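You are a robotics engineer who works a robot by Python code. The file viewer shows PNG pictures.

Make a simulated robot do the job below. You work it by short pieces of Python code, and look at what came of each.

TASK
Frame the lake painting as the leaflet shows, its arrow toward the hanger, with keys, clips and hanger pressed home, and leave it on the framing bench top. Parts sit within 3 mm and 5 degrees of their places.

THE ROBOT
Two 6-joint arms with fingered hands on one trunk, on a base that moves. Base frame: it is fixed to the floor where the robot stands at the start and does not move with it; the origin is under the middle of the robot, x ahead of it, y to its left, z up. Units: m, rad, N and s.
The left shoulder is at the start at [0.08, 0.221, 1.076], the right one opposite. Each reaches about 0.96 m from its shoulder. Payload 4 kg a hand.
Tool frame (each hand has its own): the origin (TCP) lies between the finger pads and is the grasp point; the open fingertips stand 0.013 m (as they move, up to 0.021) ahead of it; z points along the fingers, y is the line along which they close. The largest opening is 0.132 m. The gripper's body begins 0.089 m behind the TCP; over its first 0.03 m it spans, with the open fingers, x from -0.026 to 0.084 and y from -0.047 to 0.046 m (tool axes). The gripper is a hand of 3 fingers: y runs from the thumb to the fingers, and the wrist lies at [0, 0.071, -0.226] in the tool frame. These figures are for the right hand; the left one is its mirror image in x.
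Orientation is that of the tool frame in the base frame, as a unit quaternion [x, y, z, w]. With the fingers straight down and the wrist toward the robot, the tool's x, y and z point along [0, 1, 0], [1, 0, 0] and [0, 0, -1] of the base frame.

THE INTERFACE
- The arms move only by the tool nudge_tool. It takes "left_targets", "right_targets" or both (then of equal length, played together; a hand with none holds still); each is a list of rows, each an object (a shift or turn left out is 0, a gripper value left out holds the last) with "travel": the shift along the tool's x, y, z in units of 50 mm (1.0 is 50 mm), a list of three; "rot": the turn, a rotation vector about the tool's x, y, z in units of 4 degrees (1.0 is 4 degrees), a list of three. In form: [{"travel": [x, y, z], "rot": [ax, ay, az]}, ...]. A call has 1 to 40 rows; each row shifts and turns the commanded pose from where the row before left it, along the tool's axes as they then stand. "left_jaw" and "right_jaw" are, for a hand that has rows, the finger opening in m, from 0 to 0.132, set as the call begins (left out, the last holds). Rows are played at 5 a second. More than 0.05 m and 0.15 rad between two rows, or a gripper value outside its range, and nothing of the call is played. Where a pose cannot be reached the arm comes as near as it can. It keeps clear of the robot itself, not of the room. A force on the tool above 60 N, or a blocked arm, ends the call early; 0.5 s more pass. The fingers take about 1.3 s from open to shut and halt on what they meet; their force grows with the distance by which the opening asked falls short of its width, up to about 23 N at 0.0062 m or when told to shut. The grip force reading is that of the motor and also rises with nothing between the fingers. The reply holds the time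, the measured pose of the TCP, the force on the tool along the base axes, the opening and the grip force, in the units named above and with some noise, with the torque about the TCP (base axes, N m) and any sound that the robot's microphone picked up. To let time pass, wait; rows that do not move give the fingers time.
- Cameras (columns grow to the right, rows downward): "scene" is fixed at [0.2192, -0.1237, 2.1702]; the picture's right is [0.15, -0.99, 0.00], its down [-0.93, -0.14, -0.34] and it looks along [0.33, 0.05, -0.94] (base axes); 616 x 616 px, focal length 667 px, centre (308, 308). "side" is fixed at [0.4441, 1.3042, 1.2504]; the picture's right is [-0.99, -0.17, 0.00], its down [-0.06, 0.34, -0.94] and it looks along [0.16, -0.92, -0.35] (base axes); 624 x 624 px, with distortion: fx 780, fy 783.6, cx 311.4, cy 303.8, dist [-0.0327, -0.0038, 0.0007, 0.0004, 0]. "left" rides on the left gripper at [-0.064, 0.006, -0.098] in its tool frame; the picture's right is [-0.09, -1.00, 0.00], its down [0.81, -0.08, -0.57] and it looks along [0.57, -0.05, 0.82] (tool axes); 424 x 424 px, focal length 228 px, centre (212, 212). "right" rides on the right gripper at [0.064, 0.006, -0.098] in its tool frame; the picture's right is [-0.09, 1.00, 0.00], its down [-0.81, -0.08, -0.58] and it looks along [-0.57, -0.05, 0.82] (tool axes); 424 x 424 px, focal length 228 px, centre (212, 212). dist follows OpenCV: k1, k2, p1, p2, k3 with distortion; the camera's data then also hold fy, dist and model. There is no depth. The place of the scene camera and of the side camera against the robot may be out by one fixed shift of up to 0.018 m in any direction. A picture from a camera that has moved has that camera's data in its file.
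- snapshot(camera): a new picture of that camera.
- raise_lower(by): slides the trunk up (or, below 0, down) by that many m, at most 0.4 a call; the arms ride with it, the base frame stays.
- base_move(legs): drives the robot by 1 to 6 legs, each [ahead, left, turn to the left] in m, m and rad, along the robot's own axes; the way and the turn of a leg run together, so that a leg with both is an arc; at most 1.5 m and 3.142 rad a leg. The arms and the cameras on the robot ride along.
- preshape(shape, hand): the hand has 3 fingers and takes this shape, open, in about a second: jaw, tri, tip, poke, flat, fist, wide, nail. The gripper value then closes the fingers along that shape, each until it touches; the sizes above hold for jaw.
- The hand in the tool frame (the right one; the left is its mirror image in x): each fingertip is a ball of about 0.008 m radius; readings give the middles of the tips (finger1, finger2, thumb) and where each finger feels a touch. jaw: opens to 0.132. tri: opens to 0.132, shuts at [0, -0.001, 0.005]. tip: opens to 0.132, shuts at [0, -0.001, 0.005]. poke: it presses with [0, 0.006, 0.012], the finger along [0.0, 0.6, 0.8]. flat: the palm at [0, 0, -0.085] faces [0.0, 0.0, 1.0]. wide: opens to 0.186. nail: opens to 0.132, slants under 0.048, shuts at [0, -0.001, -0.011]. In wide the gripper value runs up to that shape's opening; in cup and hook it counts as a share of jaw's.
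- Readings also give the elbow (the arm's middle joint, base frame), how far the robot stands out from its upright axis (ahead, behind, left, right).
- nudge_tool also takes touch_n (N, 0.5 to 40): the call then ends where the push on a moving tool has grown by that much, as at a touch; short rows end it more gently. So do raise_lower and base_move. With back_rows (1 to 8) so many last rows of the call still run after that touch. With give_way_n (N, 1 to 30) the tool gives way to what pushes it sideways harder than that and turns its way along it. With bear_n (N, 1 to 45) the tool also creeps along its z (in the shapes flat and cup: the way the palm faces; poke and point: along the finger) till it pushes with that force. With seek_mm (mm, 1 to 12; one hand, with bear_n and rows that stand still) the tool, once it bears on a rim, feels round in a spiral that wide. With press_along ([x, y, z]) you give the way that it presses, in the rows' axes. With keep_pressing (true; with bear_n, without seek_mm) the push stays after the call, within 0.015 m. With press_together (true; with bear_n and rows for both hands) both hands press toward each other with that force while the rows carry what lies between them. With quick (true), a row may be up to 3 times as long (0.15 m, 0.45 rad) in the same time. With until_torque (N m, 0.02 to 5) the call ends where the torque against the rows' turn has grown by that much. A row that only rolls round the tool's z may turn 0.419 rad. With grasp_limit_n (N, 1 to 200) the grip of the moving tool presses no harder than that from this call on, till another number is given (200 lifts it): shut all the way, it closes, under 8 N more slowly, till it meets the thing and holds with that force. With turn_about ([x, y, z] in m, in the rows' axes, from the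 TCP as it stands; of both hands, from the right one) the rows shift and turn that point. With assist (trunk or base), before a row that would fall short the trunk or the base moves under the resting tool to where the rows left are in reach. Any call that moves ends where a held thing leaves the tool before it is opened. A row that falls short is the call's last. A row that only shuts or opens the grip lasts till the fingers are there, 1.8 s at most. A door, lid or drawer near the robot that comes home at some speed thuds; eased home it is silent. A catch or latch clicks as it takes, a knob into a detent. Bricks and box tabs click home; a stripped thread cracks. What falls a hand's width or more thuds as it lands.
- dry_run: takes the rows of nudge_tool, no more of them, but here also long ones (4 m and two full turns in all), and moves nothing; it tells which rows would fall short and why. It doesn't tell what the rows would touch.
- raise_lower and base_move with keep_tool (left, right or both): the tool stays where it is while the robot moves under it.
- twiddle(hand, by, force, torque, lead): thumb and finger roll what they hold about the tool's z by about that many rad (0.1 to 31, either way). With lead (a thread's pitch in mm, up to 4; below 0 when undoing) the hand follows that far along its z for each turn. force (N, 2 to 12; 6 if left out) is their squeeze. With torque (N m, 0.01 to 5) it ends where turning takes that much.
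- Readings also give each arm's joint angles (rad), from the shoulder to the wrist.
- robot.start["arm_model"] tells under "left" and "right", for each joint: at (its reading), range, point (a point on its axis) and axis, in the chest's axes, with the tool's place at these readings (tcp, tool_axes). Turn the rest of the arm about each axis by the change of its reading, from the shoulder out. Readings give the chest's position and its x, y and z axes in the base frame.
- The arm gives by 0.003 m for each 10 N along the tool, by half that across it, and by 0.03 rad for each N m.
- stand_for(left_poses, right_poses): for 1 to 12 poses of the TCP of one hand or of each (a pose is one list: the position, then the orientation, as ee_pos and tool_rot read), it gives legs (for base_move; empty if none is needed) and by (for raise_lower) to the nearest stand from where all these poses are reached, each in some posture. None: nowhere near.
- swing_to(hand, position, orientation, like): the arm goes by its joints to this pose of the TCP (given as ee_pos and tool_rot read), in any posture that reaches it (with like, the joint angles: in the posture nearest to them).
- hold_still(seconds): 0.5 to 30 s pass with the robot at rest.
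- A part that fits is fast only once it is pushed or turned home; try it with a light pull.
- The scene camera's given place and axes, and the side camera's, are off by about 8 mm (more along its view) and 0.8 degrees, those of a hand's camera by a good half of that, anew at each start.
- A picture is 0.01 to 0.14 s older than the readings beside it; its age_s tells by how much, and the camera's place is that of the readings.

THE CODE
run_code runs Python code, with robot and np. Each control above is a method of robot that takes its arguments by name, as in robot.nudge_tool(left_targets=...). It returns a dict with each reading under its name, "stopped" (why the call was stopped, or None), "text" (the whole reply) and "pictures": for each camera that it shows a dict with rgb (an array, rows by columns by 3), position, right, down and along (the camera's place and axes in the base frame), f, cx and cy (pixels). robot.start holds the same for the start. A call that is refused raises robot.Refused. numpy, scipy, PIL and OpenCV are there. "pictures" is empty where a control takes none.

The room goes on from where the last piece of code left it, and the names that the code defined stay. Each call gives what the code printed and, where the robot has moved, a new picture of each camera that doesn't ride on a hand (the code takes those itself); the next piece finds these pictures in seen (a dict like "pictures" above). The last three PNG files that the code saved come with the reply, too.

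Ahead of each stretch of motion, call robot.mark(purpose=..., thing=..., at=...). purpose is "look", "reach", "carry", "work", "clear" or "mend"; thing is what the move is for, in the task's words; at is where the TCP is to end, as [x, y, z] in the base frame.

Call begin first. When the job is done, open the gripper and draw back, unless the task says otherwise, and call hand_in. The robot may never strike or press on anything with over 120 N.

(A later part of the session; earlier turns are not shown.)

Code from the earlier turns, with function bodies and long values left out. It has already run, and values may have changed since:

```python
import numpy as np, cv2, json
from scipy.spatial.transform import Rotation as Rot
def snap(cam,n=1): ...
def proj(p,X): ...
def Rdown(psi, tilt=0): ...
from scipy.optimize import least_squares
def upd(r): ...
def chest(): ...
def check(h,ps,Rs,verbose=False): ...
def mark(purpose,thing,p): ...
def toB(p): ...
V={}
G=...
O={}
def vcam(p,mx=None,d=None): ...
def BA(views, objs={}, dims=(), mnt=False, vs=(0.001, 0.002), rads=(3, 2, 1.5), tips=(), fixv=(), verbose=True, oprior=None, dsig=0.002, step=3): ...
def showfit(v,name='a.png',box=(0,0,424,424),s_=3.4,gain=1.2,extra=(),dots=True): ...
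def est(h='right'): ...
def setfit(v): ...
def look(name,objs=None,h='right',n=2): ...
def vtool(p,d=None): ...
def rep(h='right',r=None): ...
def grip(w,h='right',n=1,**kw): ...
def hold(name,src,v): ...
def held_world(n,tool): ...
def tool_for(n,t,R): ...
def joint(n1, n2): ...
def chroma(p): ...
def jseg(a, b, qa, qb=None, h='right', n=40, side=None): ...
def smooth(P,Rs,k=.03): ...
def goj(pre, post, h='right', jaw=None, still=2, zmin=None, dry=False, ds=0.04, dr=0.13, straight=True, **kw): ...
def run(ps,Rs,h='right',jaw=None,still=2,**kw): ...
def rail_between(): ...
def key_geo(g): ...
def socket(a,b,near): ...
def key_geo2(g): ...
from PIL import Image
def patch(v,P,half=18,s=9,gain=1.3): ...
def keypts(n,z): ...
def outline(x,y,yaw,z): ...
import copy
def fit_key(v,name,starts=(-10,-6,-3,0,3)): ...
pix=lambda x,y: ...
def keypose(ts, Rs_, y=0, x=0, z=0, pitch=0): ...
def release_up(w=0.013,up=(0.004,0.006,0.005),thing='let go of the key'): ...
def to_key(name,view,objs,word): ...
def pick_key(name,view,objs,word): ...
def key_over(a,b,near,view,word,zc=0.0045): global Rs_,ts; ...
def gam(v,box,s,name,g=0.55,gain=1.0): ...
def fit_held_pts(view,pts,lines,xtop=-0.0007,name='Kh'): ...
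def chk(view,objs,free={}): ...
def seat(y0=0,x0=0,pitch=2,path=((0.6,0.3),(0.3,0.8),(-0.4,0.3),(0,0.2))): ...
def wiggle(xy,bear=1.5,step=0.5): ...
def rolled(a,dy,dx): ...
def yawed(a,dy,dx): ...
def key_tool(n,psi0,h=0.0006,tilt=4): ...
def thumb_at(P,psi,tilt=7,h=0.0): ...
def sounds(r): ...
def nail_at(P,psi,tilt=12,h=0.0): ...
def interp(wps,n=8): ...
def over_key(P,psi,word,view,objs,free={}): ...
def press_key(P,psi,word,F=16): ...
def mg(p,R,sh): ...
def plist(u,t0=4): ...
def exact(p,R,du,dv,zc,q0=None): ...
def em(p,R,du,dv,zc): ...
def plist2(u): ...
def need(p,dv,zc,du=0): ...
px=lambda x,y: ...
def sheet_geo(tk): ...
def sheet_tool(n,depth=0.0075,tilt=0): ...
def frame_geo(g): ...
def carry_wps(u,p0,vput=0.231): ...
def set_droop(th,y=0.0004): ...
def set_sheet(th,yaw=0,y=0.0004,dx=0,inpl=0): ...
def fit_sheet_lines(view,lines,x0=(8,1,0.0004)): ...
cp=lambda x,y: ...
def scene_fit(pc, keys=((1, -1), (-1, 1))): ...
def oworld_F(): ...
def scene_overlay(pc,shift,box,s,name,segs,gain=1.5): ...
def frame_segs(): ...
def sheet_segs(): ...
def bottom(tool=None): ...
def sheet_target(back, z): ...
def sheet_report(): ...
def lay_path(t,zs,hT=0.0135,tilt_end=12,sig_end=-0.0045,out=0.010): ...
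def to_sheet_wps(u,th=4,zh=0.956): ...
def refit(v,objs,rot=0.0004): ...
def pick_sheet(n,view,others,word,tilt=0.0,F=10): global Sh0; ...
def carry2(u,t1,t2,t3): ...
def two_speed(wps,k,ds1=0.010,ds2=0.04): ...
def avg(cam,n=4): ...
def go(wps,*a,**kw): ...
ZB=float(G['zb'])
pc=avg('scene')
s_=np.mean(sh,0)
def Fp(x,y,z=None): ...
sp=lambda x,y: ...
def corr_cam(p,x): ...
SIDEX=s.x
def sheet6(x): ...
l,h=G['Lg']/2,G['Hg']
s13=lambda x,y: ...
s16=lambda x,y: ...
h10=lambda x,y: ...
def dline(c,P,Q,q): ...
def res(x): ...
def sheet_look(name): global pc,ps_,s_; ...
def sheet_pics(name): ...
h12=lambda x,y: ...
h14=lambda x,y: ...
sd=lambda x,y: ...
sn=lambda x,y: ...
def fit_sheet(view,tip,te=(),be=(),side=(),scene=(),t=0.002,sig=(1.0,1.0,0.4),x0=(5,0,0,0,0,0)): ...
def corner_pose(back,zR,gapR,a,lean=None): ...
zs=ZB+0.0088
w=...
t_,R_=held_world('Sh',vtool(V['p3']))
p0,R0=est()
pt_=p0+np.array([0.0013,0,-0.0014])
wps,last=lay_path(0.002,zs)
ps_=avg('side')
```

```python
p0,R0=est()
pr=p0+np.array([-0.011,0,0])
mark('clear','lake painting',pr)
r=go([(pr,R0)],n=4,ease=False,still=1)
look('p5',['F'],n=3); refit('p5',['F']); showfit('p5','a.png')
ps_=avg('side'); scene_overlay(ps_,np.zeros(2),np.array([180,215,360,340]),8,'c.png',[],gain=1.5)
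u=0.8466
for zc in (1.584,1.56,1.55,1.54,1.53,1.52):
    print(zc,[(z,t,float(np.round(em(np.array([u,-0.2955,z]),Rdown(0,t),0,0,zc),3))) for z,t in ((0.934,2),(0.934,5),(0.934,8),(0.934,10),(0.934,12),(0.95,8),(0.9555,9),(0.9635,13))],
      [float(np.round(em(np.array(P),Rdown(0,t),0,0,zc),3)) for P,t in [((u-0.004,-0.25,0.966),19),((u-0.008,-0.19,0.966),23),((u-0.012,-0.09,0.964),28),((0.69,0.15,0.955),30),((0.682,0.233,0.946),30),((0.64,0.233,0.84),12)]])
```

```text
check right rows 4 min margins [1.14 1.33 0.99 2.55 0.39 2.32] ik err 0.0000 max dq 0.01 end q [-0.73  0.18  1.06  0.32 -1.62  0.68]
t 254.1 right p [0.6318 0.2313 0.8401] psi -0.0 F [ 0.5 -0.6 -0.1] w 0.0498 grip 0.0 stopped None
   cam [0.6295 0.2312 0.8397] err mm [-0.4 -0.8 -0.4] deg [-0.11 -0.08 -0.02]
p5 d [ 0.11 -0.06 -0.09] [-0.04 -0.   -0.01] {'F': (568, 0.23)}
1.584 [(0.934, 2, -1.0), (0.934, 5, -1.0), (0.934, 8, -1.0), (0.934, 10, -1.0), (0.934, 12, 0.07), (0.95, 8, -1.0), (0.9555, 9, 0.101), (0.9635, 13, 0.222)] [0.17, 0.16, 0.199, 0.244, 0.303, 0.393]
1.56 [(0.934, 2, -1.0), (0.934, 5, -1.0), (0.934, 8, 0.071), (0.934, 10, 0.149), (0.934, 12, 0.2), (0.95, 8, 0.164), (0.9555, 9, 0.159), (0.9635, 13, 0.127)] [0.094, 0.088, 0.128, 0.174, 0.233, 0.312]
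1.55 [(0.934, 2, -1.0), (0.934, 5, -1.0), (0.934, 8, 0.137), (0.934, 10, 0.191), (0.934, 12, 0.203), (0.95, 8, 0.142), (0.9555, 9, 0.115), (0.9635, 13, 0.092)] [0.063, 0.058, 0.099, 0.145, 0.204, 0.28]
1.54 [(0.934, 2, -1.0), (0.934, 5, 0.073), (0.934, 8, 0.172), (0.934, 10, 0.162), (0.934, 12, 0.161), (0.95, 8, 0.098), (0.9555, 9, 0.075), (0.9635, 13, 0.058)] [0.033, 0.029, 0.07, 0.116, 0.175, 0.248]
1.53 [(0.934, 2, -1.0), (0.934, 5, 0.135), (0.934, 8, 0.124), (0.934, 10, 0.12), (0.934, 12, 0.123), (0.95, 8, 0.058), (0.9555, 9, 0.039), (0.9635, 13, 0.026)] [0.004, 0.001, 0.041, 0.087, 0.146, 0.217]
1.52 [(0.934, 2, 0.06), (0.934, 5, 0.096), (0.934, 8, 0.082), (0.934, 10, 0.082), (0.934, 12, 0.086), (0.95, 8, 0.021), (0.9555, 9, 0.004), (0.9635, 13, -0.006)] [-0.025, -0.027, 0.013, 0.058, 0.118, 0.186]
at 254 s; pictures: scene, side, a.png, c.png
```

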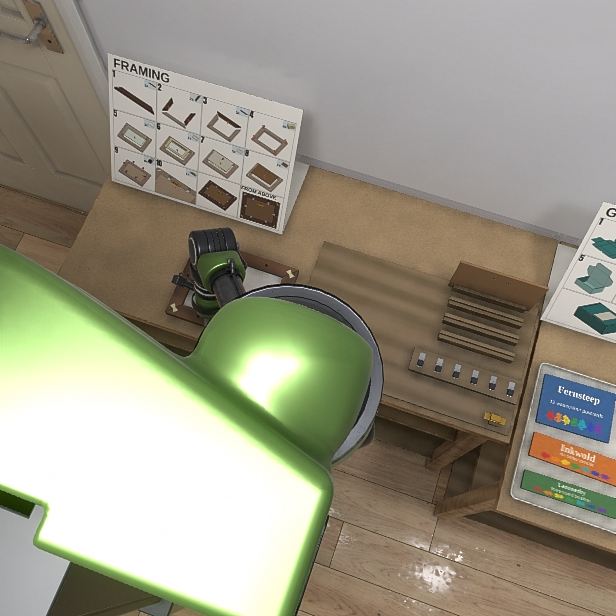

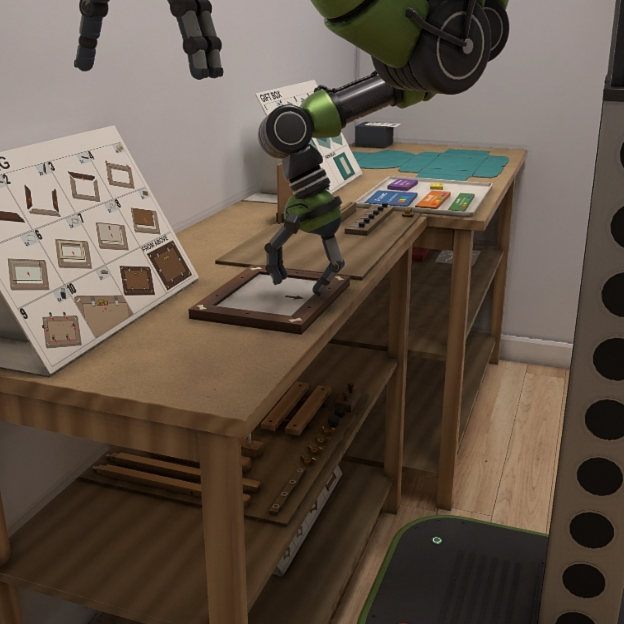

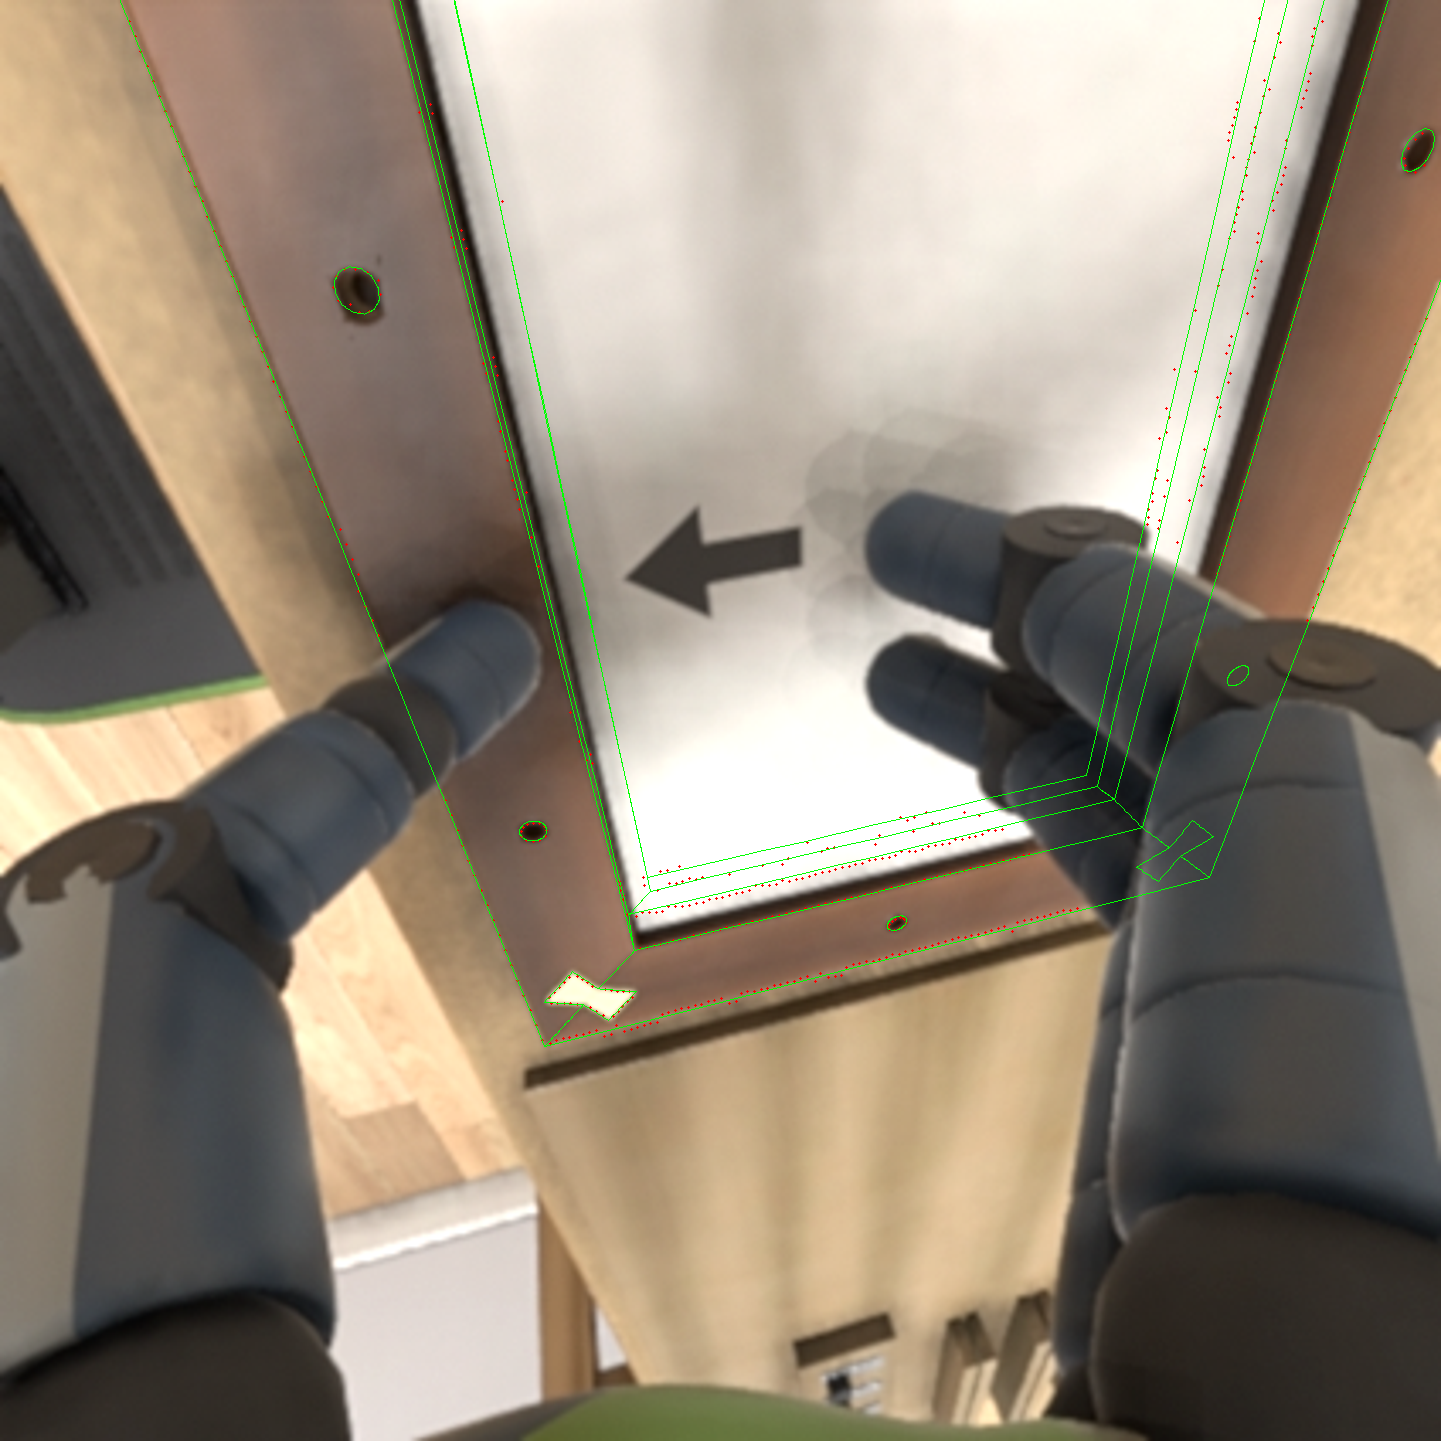

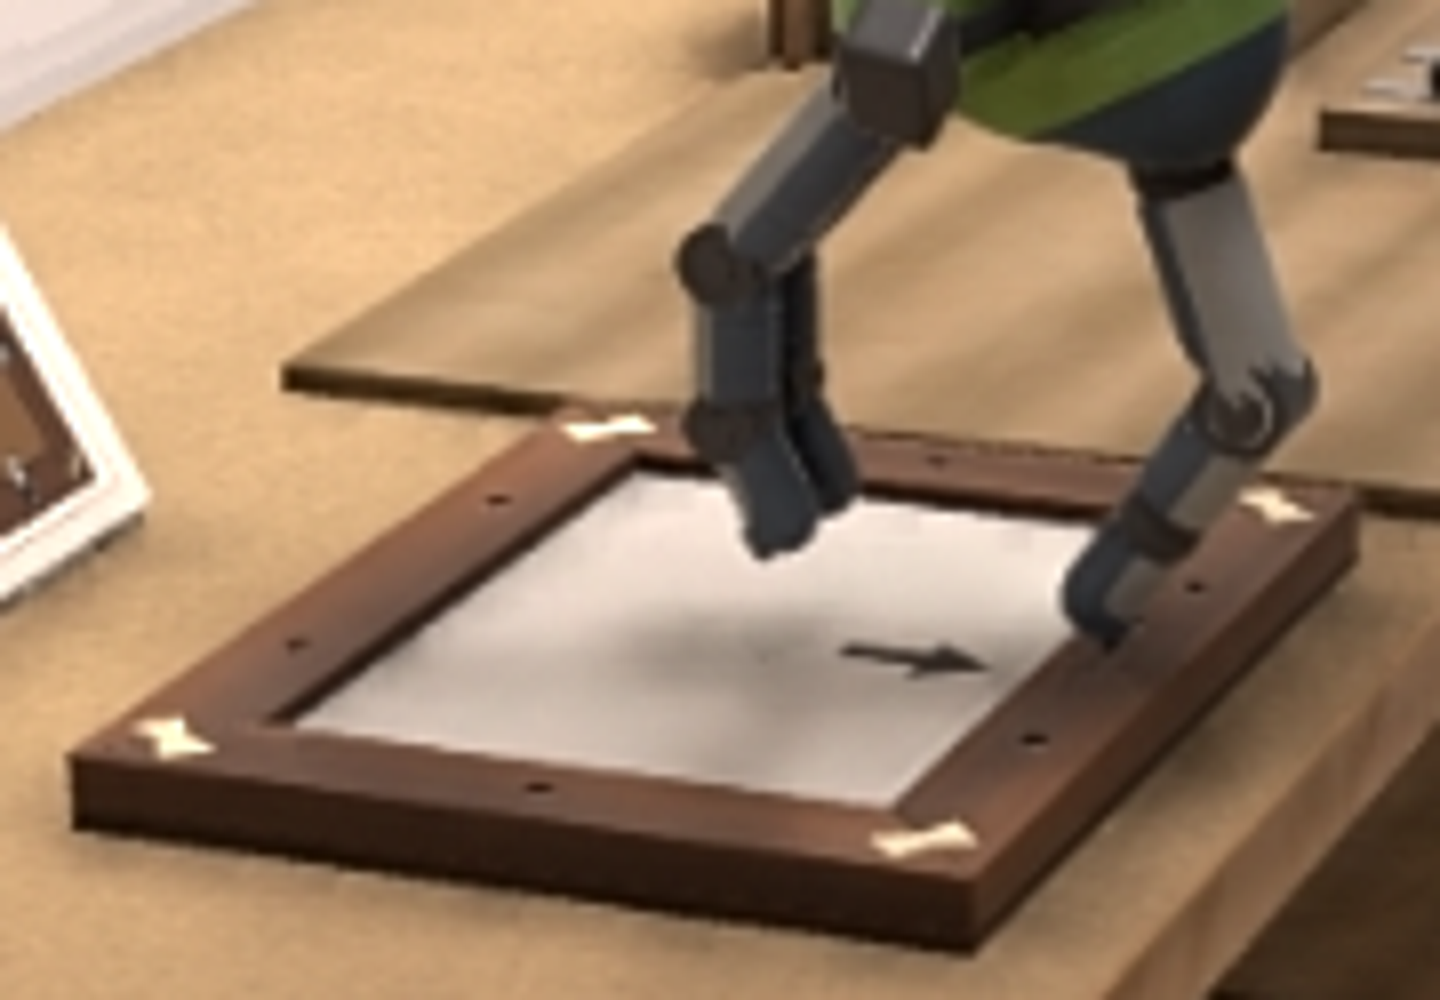

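```python
pl=toB(snap('left',2)); print(pl['position'],pl['along'])
Image.fromarray(np.asarray(pl['rgb']).astype(np.uint8)).resize((848,848),Image.BICUBIC).save('a.png')
c0=vcam(V['p0'])
def onu(c,q,u_):
    d=c['along']+c['right']*(q[0]-c['cx'])/c['f']+c['down']*(q[1]-c['cy'])/c['f']; return c['position']+d*(u_-c['position'][0])/d[0]
HB=[onu(c0,np.array(q)/3.4-0.5,0.8466-0.00235) for q in [(1248,368),(1207,517)]]; print(HB)
res_=[]
for k,v in V.items():
    try: c=vcam(v)
    except Exception: continue
    q=proj(c,HB[0]); d=HB[0]-c['position']
    if d@c['along']>0 and 8<q[0]<416 and 8<q[1]<416: res_.append((np.degrees(np.arccos(d[0]/np.linalg.norm(d))),k,np.linalg.norm(d),q))
res_.sort(key=lambda x:x[0])
a=Image.new('RGB',(1440,1080))
for i,(an,k,d,q) in enumerate(res_[:12]):
    print(round(an),k,round(d,3),np.round(q))
    x,y=np.round(q).astype(int); gam(k,(x-15,y-15,x+15,y+15),12,'t.png',0.8,1.0); a.paste(Image.open('t.png'),(i%4*360,i//4*360))
a.save('b.png'); import os; os.remove('t.png')
print(ps_['position'])
```

```text
[0.6221 0.7352 1.3048] [-0.0114 -0.5579 -0.8298]
[array([ 0.8443, -0.2796,  0.9087]), array([ 0.8443, -0.3098,  0.9087])]
50 p0 0.196 [367. 108.]
62 t0 0.169 [322. 117.]
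62 t1 0.149 [345. 134.]
67 s0 0.241 [244. 226.]
70 t5 0.61 [290. 372.]
71 i0 0.61 [347. 361.]
71 t4 0.616 [290. 375.]
71 p2 0.62 [290. 364.]
71 t6 0.618 [283. 364.]
71 t3 0.617 [287. 369.]
71 t2 0.622 [289. 363.]
71 s6 0.611 [293. 379.]
[0.2037 1.3626 1.2504]
at 254 s; pictures: a.png, b.png
```

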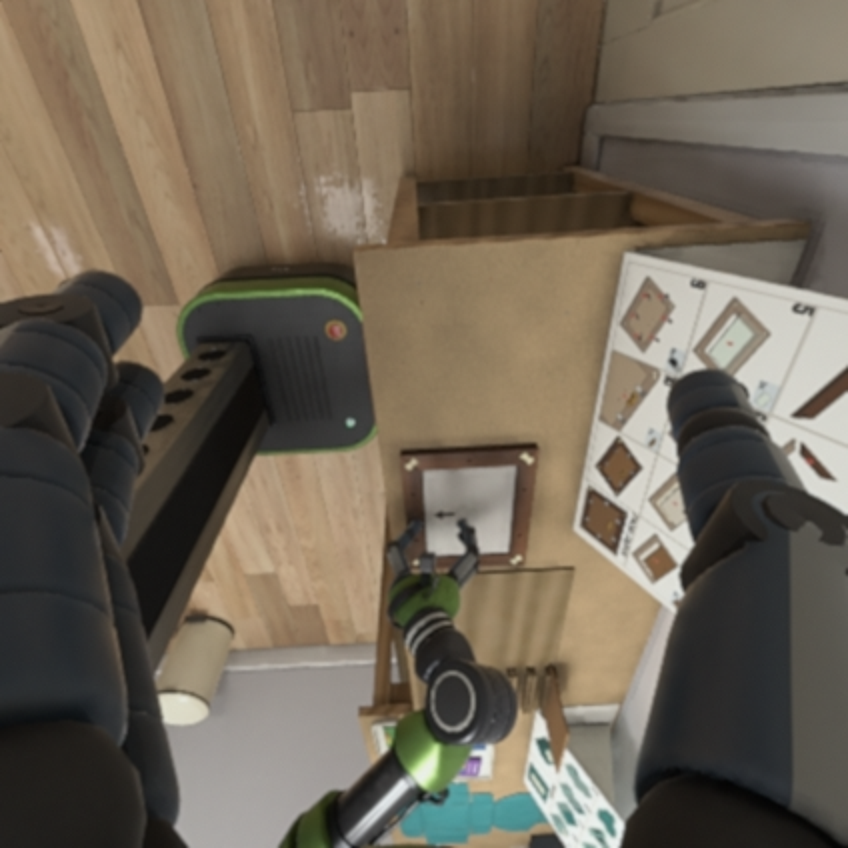

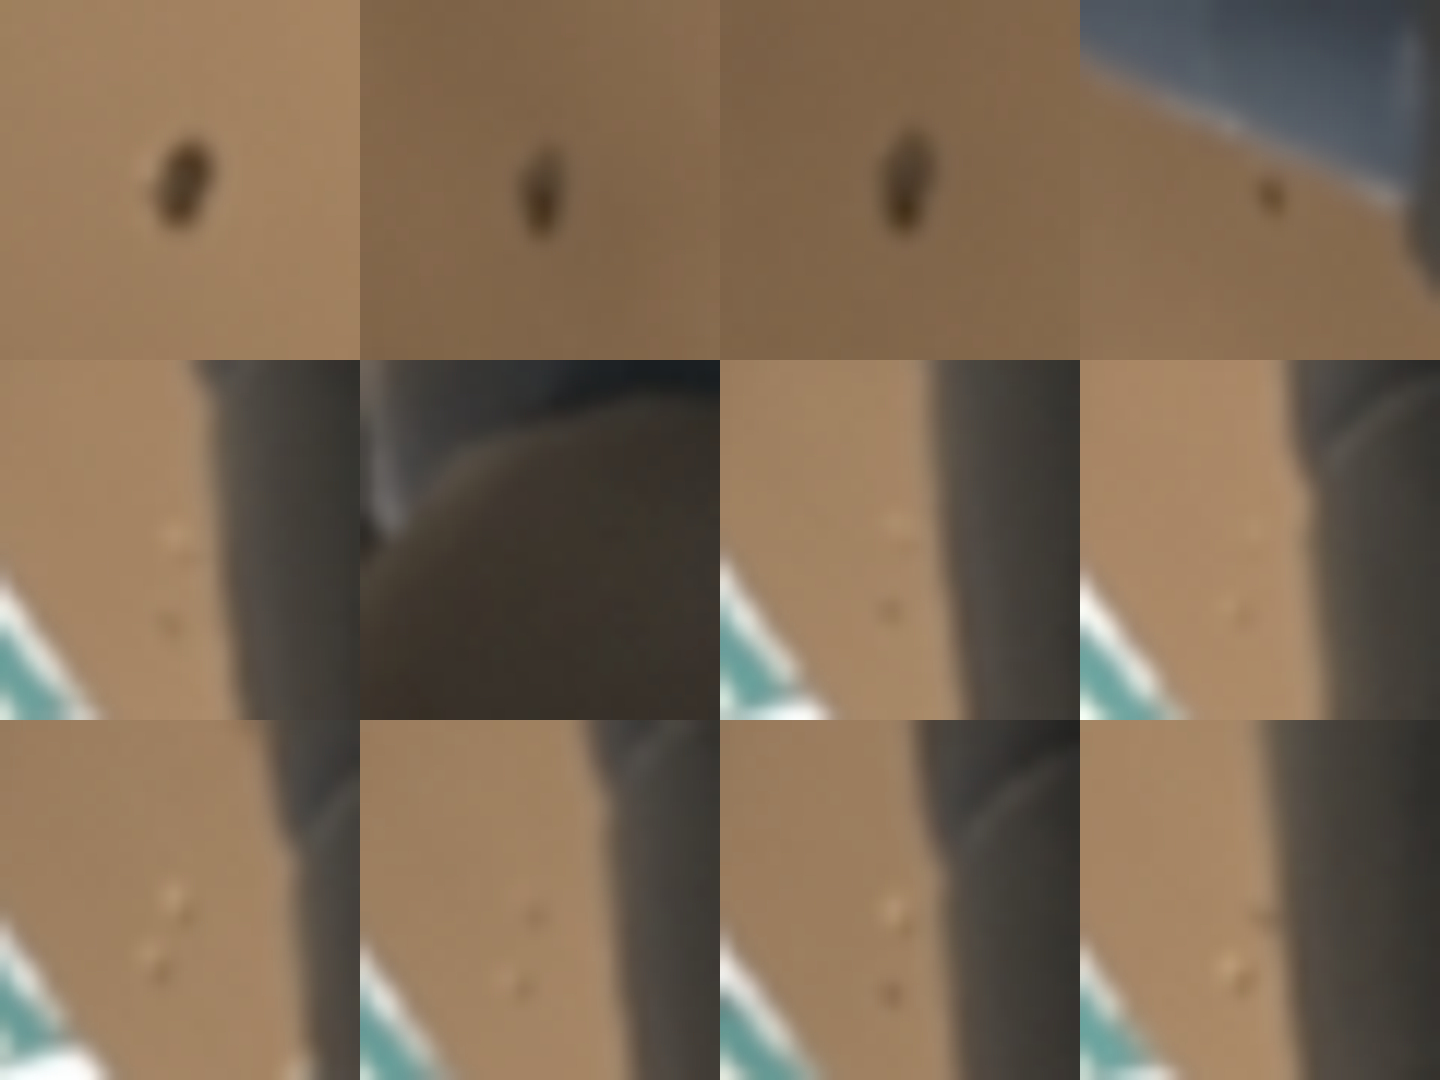

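```python
dz=0.05
wps=[(np.array([0.66,0.17,0.885]),Rdown(0,18)),(np.array([0.78,-0.09,0.965]),Rdown(0,20)),(np.array([u-0.012,-0.235,0.998]),Rdown(0,14)),(np.array([u,-0.2955,0.9560+dz]),Rdown(0,9))]
m,e=check('right',*interp([est()]+wps,6))
assert m>0.01
mark('reach','backing',wps[-1][0]-np.array([0,0,dz]))
r=go(wps,jaw=0.019,ds=0.045,dr=0.09)
r=upd(robot.raise_lower(by=-dz)); rep('right'); print(chest()[0])
look('b0',['bk'],n=4); showfit('b0','a.png'); print(est())
```

```text
check right rows 23 min margins [ 1.16  1.15  0.77  2.56 -0.02  2.33] ik err 0.0000 max dq 0.13 end q [ 0.43  0.66  0.8  -0.24 -1.96 -0.47]
Traceback (most recent call last):
  File "code186", line 4, in <module>
    assert m>0.01
           ^^^^^^
AssertionError
at 254 s; pictures: none, as the robot has not moved
```

```python
wps=[(np.array([0.66,0.17,0.885]),Rdown(0,18)),(np.array([0.785,-0.09,0.960]),Rdown(0,22)),(np.array([u-0.012,-0.235,0.994]),Rdown(0,18)),(np.array([u,-0.2955,0.9560+dz]),Rdown(0,9))]
m,e=check('right',*interp([est()]+wps,6))
assert m>0.01
mark('reach','backing',wps[-1][0]-np.array([0,0,dz]))
r=go(wps,jaw=0.019,ds=0.045,dr=0.09)
r=upd(robot.raise_lower(by=-dz)); rep('right'); print(chest()[0])
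look('b0',['bk'],n=4); showfit('b0','a.png'); print(est())
```

```text
check right rows 23 min margins [1.16 1.15 0.77 2.56 0.03 2.33] ik err 0.0000 max dq 0.13 end q [ 0.43  0.66  0.8  -0.24 -1.96 -0.47]
check right rows 16 min margins [1.14 1.15 0.77 2.55 0.03 2.32] ik err 0.0000 max dq 0.18 end q [ 0.43  0.66  0.8  -0.24 -1.96 -0.47]
t 258.7 right p [ 0.8471 -0.2936  1.0048] psi 0.0 F [ 0.1 -0.4  0.7] w 0.0195 grip 0.1 stopped None
   cam [ 0.8455 -0.2947  1.0054] err mm [-1.1  0.8 -0.6] deg [ 0.   -0.07 -0.01]
t 260.0 right p [ 0.8463 -0.2956  0.9552] psi 0.0 F [-0.5  0.5 -0.6] w 0.0195 grip 0.0 stopped None
[0.2637 0.1779 1.5344]
(array([ 0.8459, -0.2954,  0.9552]), array([[ 0.0008,  0.9878,  0.1559],
       [ 1.    , -0.001 ,  0.0013],
       [ 0.0015,  0.1559, -0.9878]]))
at 260 s; pictures: scene, side, a.png
```

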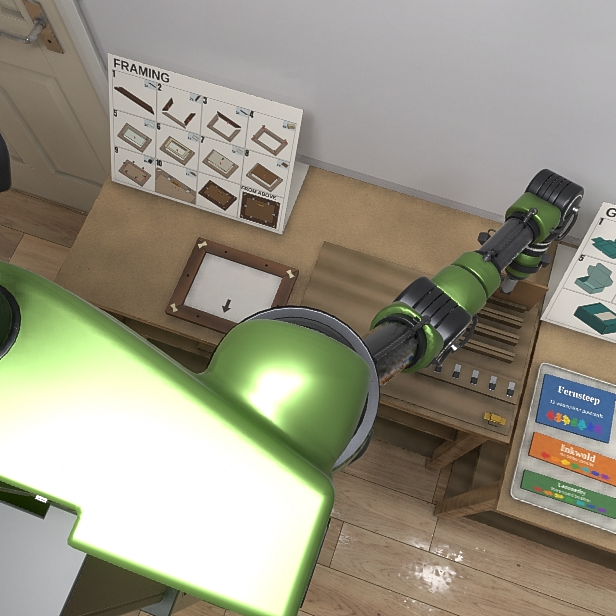

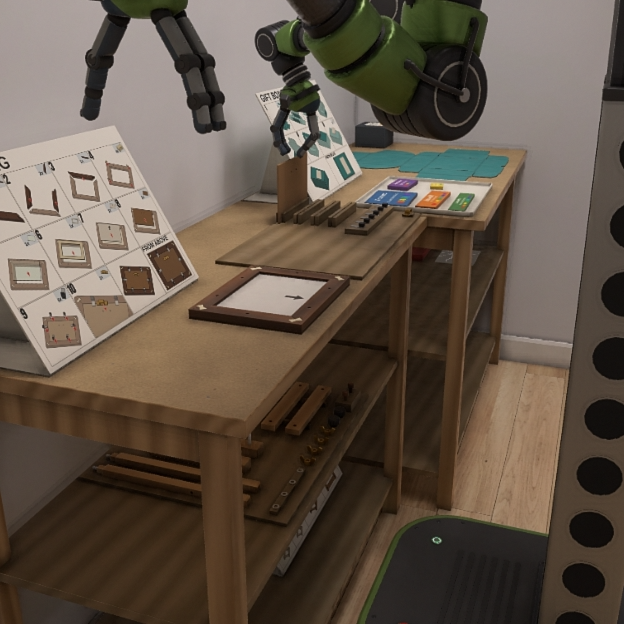

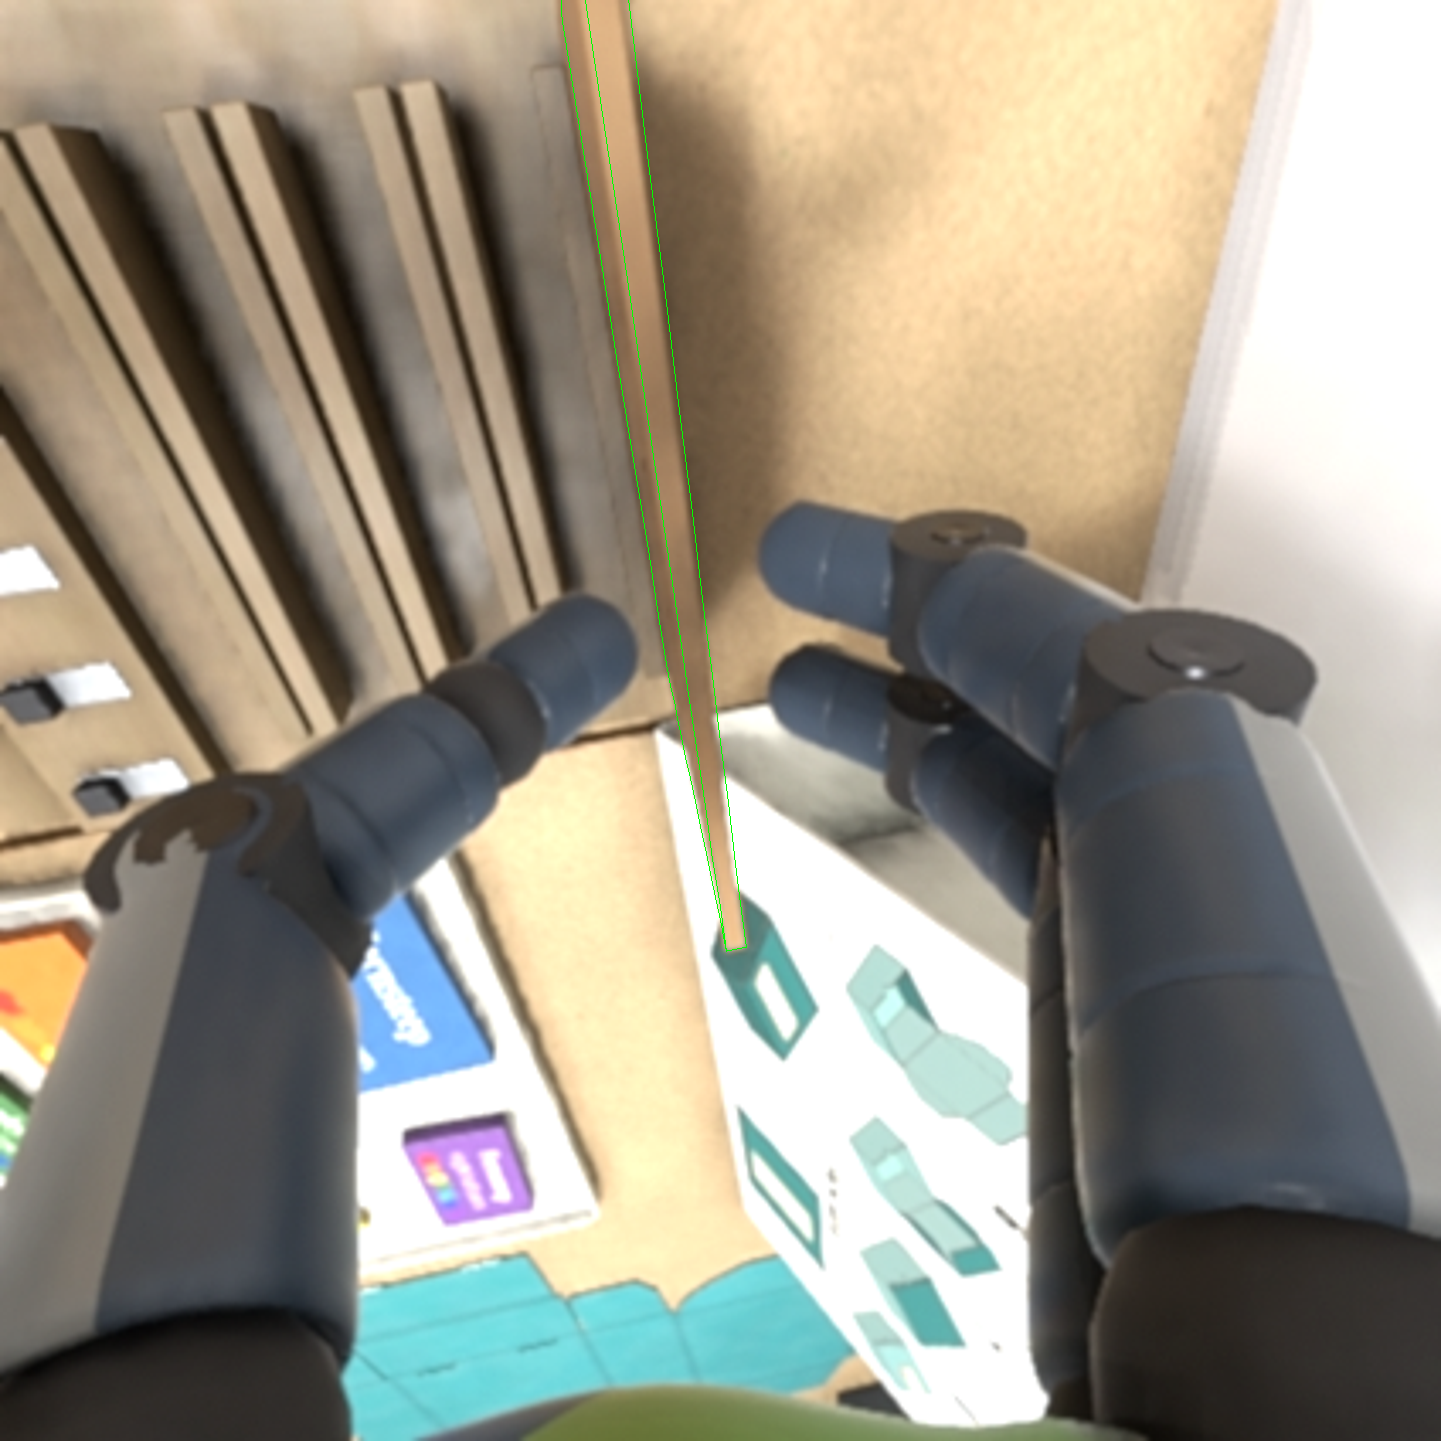

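```python
refit('b0',['bk'])
pk,Rk=sheet_tool('bk',tilt=5.5,depth=0.007); pk=pk+np.array([-0.0004,0,0])
mark('reach','backing',pk)
r=go([(pk,Rk)],ds=0.008,still=1,force=True)
grip(0,n=3,grasp_limit_n=13)
look('b1',[],n=4); V['b1']['d']=np.zeros(6); print(est()[0])
hold('Sh','bk','b1'); Sh0=copy.deepcopy(O['Sh']); print(np.round(O['Sh']['x'][:3]*1000,2),np.round(np.degrees(Rot.from_matrix(O['Sh']['R0']).as_rotvec()),2))
V['b1']['objs']=['Sh']; showfit('b1','a.png')
gam('b1',(180,250,250,320),14,'b.png',1.5,1.0)
t_,R_=held_world('Sh',vtool(V['b1'])); print(proj(vcam(V['b1']),t_+R_@np.array([-l,0,0])))
wps=carry2(u,14,20,24)
wps[4]=(wps[4][0],Rdown(0,28)); wps[0]=(wps[0][0],Rdown(0,9))
ps,Rs=two_speed(wps,2)
print(len(ps)); check('right',ps,Rs)
```

```text
b0 d [0.66 0.54 0.6 ] [ 0.   -0.02 -0.02] {'bk': (288, 0.43)}
check right rows 5 min margins [1.44 1.39 0.49 2.62 0.05 2.53] ik err 0.0000 max dq 0.08 end q [ 0.42  0.78  0.52 -0.25 -1.85 -0.43]
t 261.4 right p [ 0.8465 -0.2944  0.9333] psi -0.1 F [-0.2  0.2  0.3] w 0.0195 grip 0.0 stopped None
   cam [ 0.8462 -0.2951  0.9334] err mm [ 0.1  0.4 -1.1] deg [ 0.09 -0.06 -0.02]
t 263.1 right p [ 0.8467 -0.2944  0.933 ] psi -0.1 F [-0.2  0.   0.2] w 0.0013 grip 13.1 stopped None
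    {'right_touch': [[0.0116, 0.0014, 0.0051], [-0.0124, 0.0034, 0.0039], [-0.0001, -0.0023, 0.0044]]}
   tips [[0.012, 0.0085, 0.0049], [-0.0121, 0.0079, 0.0051], [-0.0007, -0.0082, 0.0033]]
[ 0.8464 -0.2951  0.9336]
[-0.44  0.53 -3.33] [ 5.54 -0.04 -0.04]
[221.0243 303.5943]
22
check right rows 21 min margins [1.1  1.09 0.48 2.62 0.02 2.21] ik err 0.0000 max dq 0.16 end q [-0.76  0.05  1.67  0.12 -1.85  0.79]
at 263 s; pictures: scene, side, a.png, b.png
```

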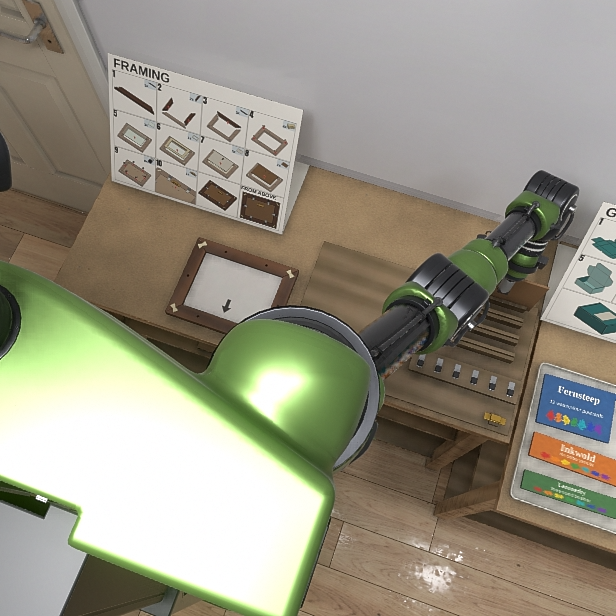

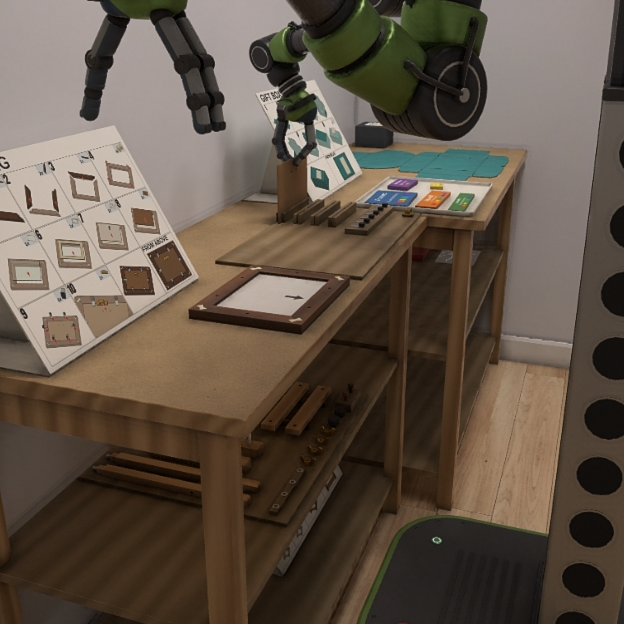

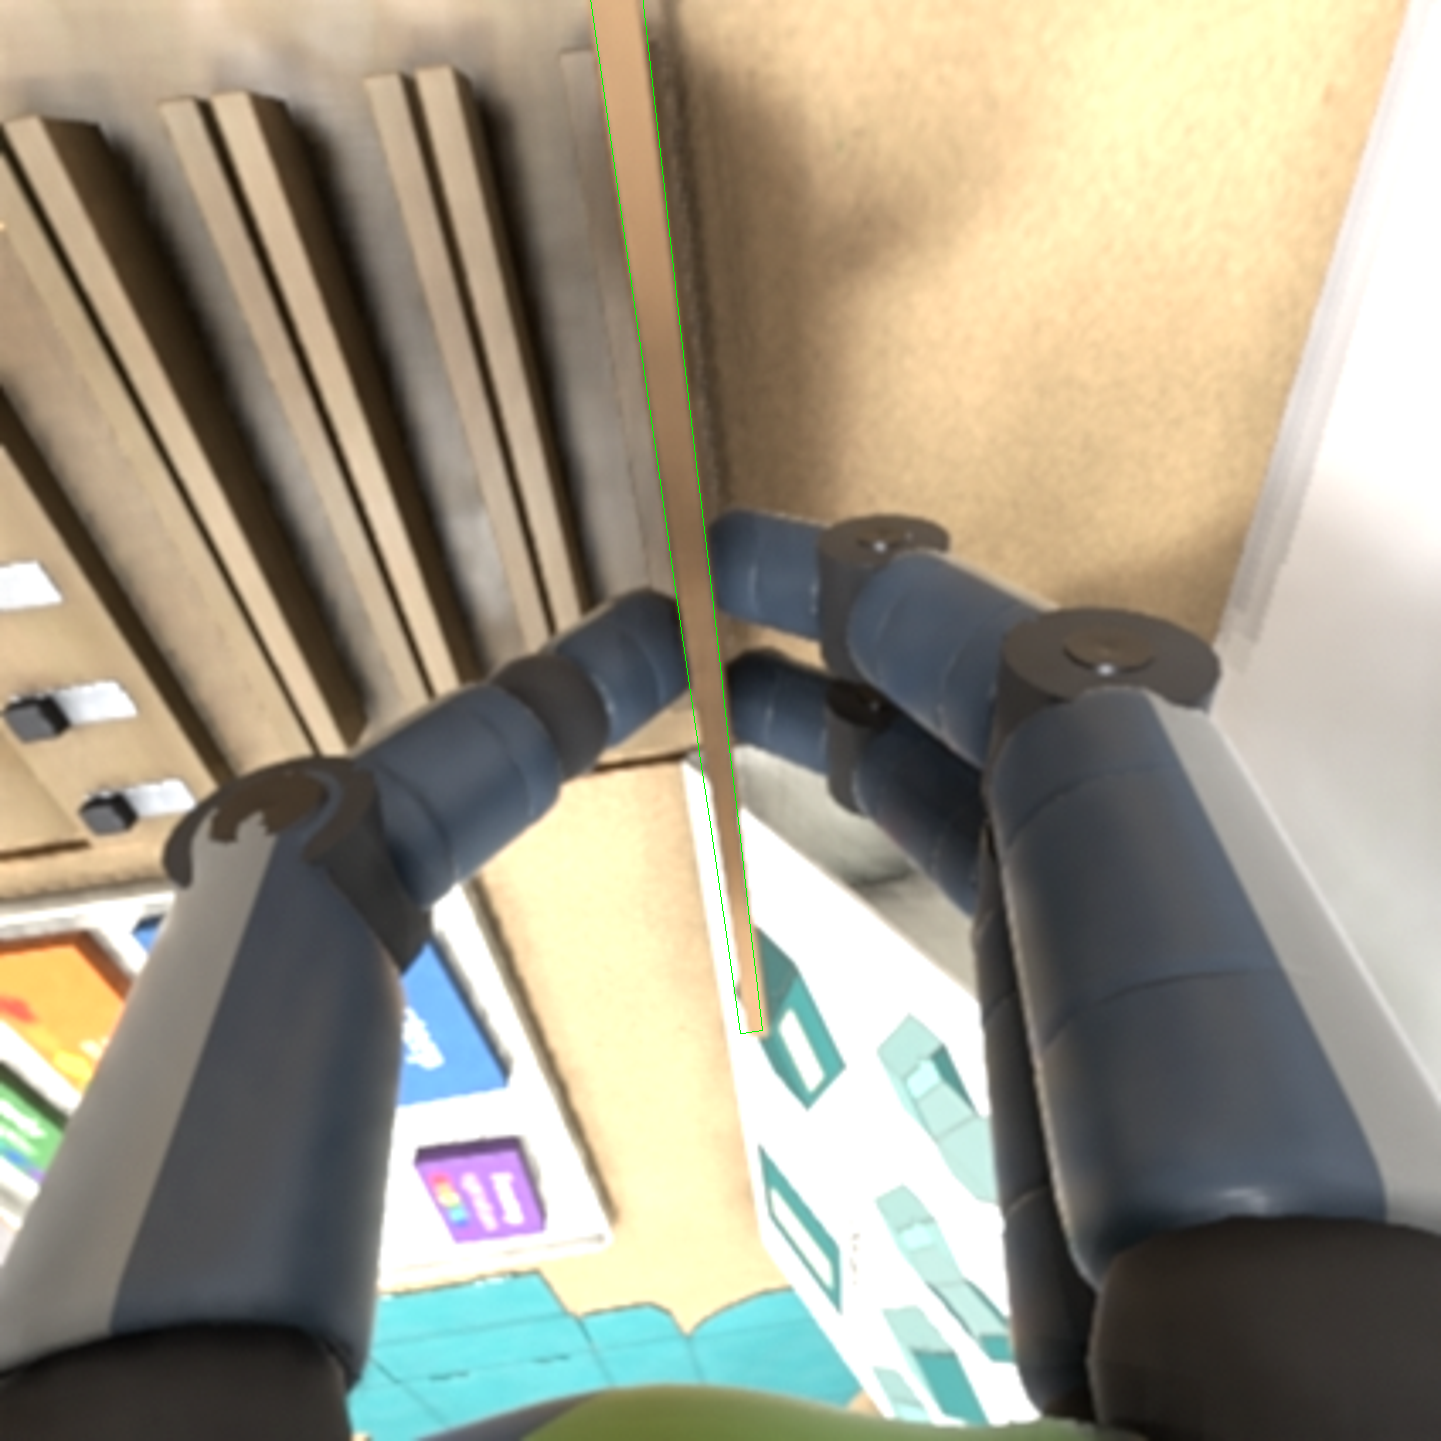

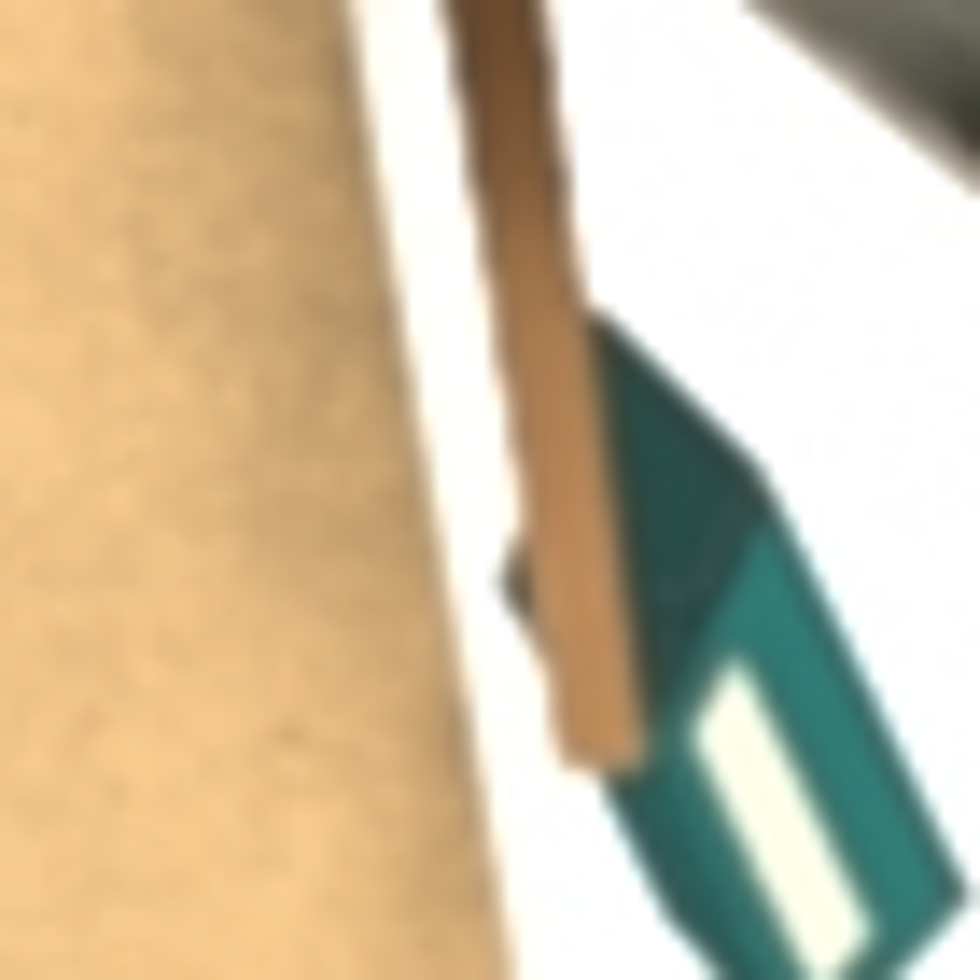

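```python
mark('carry','backing',wps[-1][0])
r=run(ps,Rs,still=2)
sheet6([2,0,0,0,0,0])
sheet_look('b2'); sheet_pics('b2'); showfit('b2','a.png')
t_,R_=held_world('Sh',vtool(V['b2'])); print(proj(vcam(V['b2']),t_+R_@np.array([-l,0,0])))
```

```text
t 268.4 right p [0.681  0.231  0.9459] psi 0.2 F [ 0.1  0.2 -0.8] w 0.0006 grip 12.5 stopped None
    {'right_touch': [[0.0116, 0.0018, 0.0039], [-0.0124, 0.0027, 0.0033], [0.0003, -0.0023, 0.0049]]}
   cam [0.6796 0.2322 0.9457] err mm [-2.4 -0.5 -0.3] deg [-0.24  0.26  0.15]
b2 d [-1.27  0.91 -0.69] [-0.   -0.    0.04] {'F': (346, 0.31)}
BL to far wall 13.5 side gap 1.2 above rail top 12.0
BR to far wall 12.8 side gap 1.5 above rail top 12.4
lean from upright 22.4
[220.6452 303.6099]
at 268 s; pictures: scene, side, b.png, a.png
```

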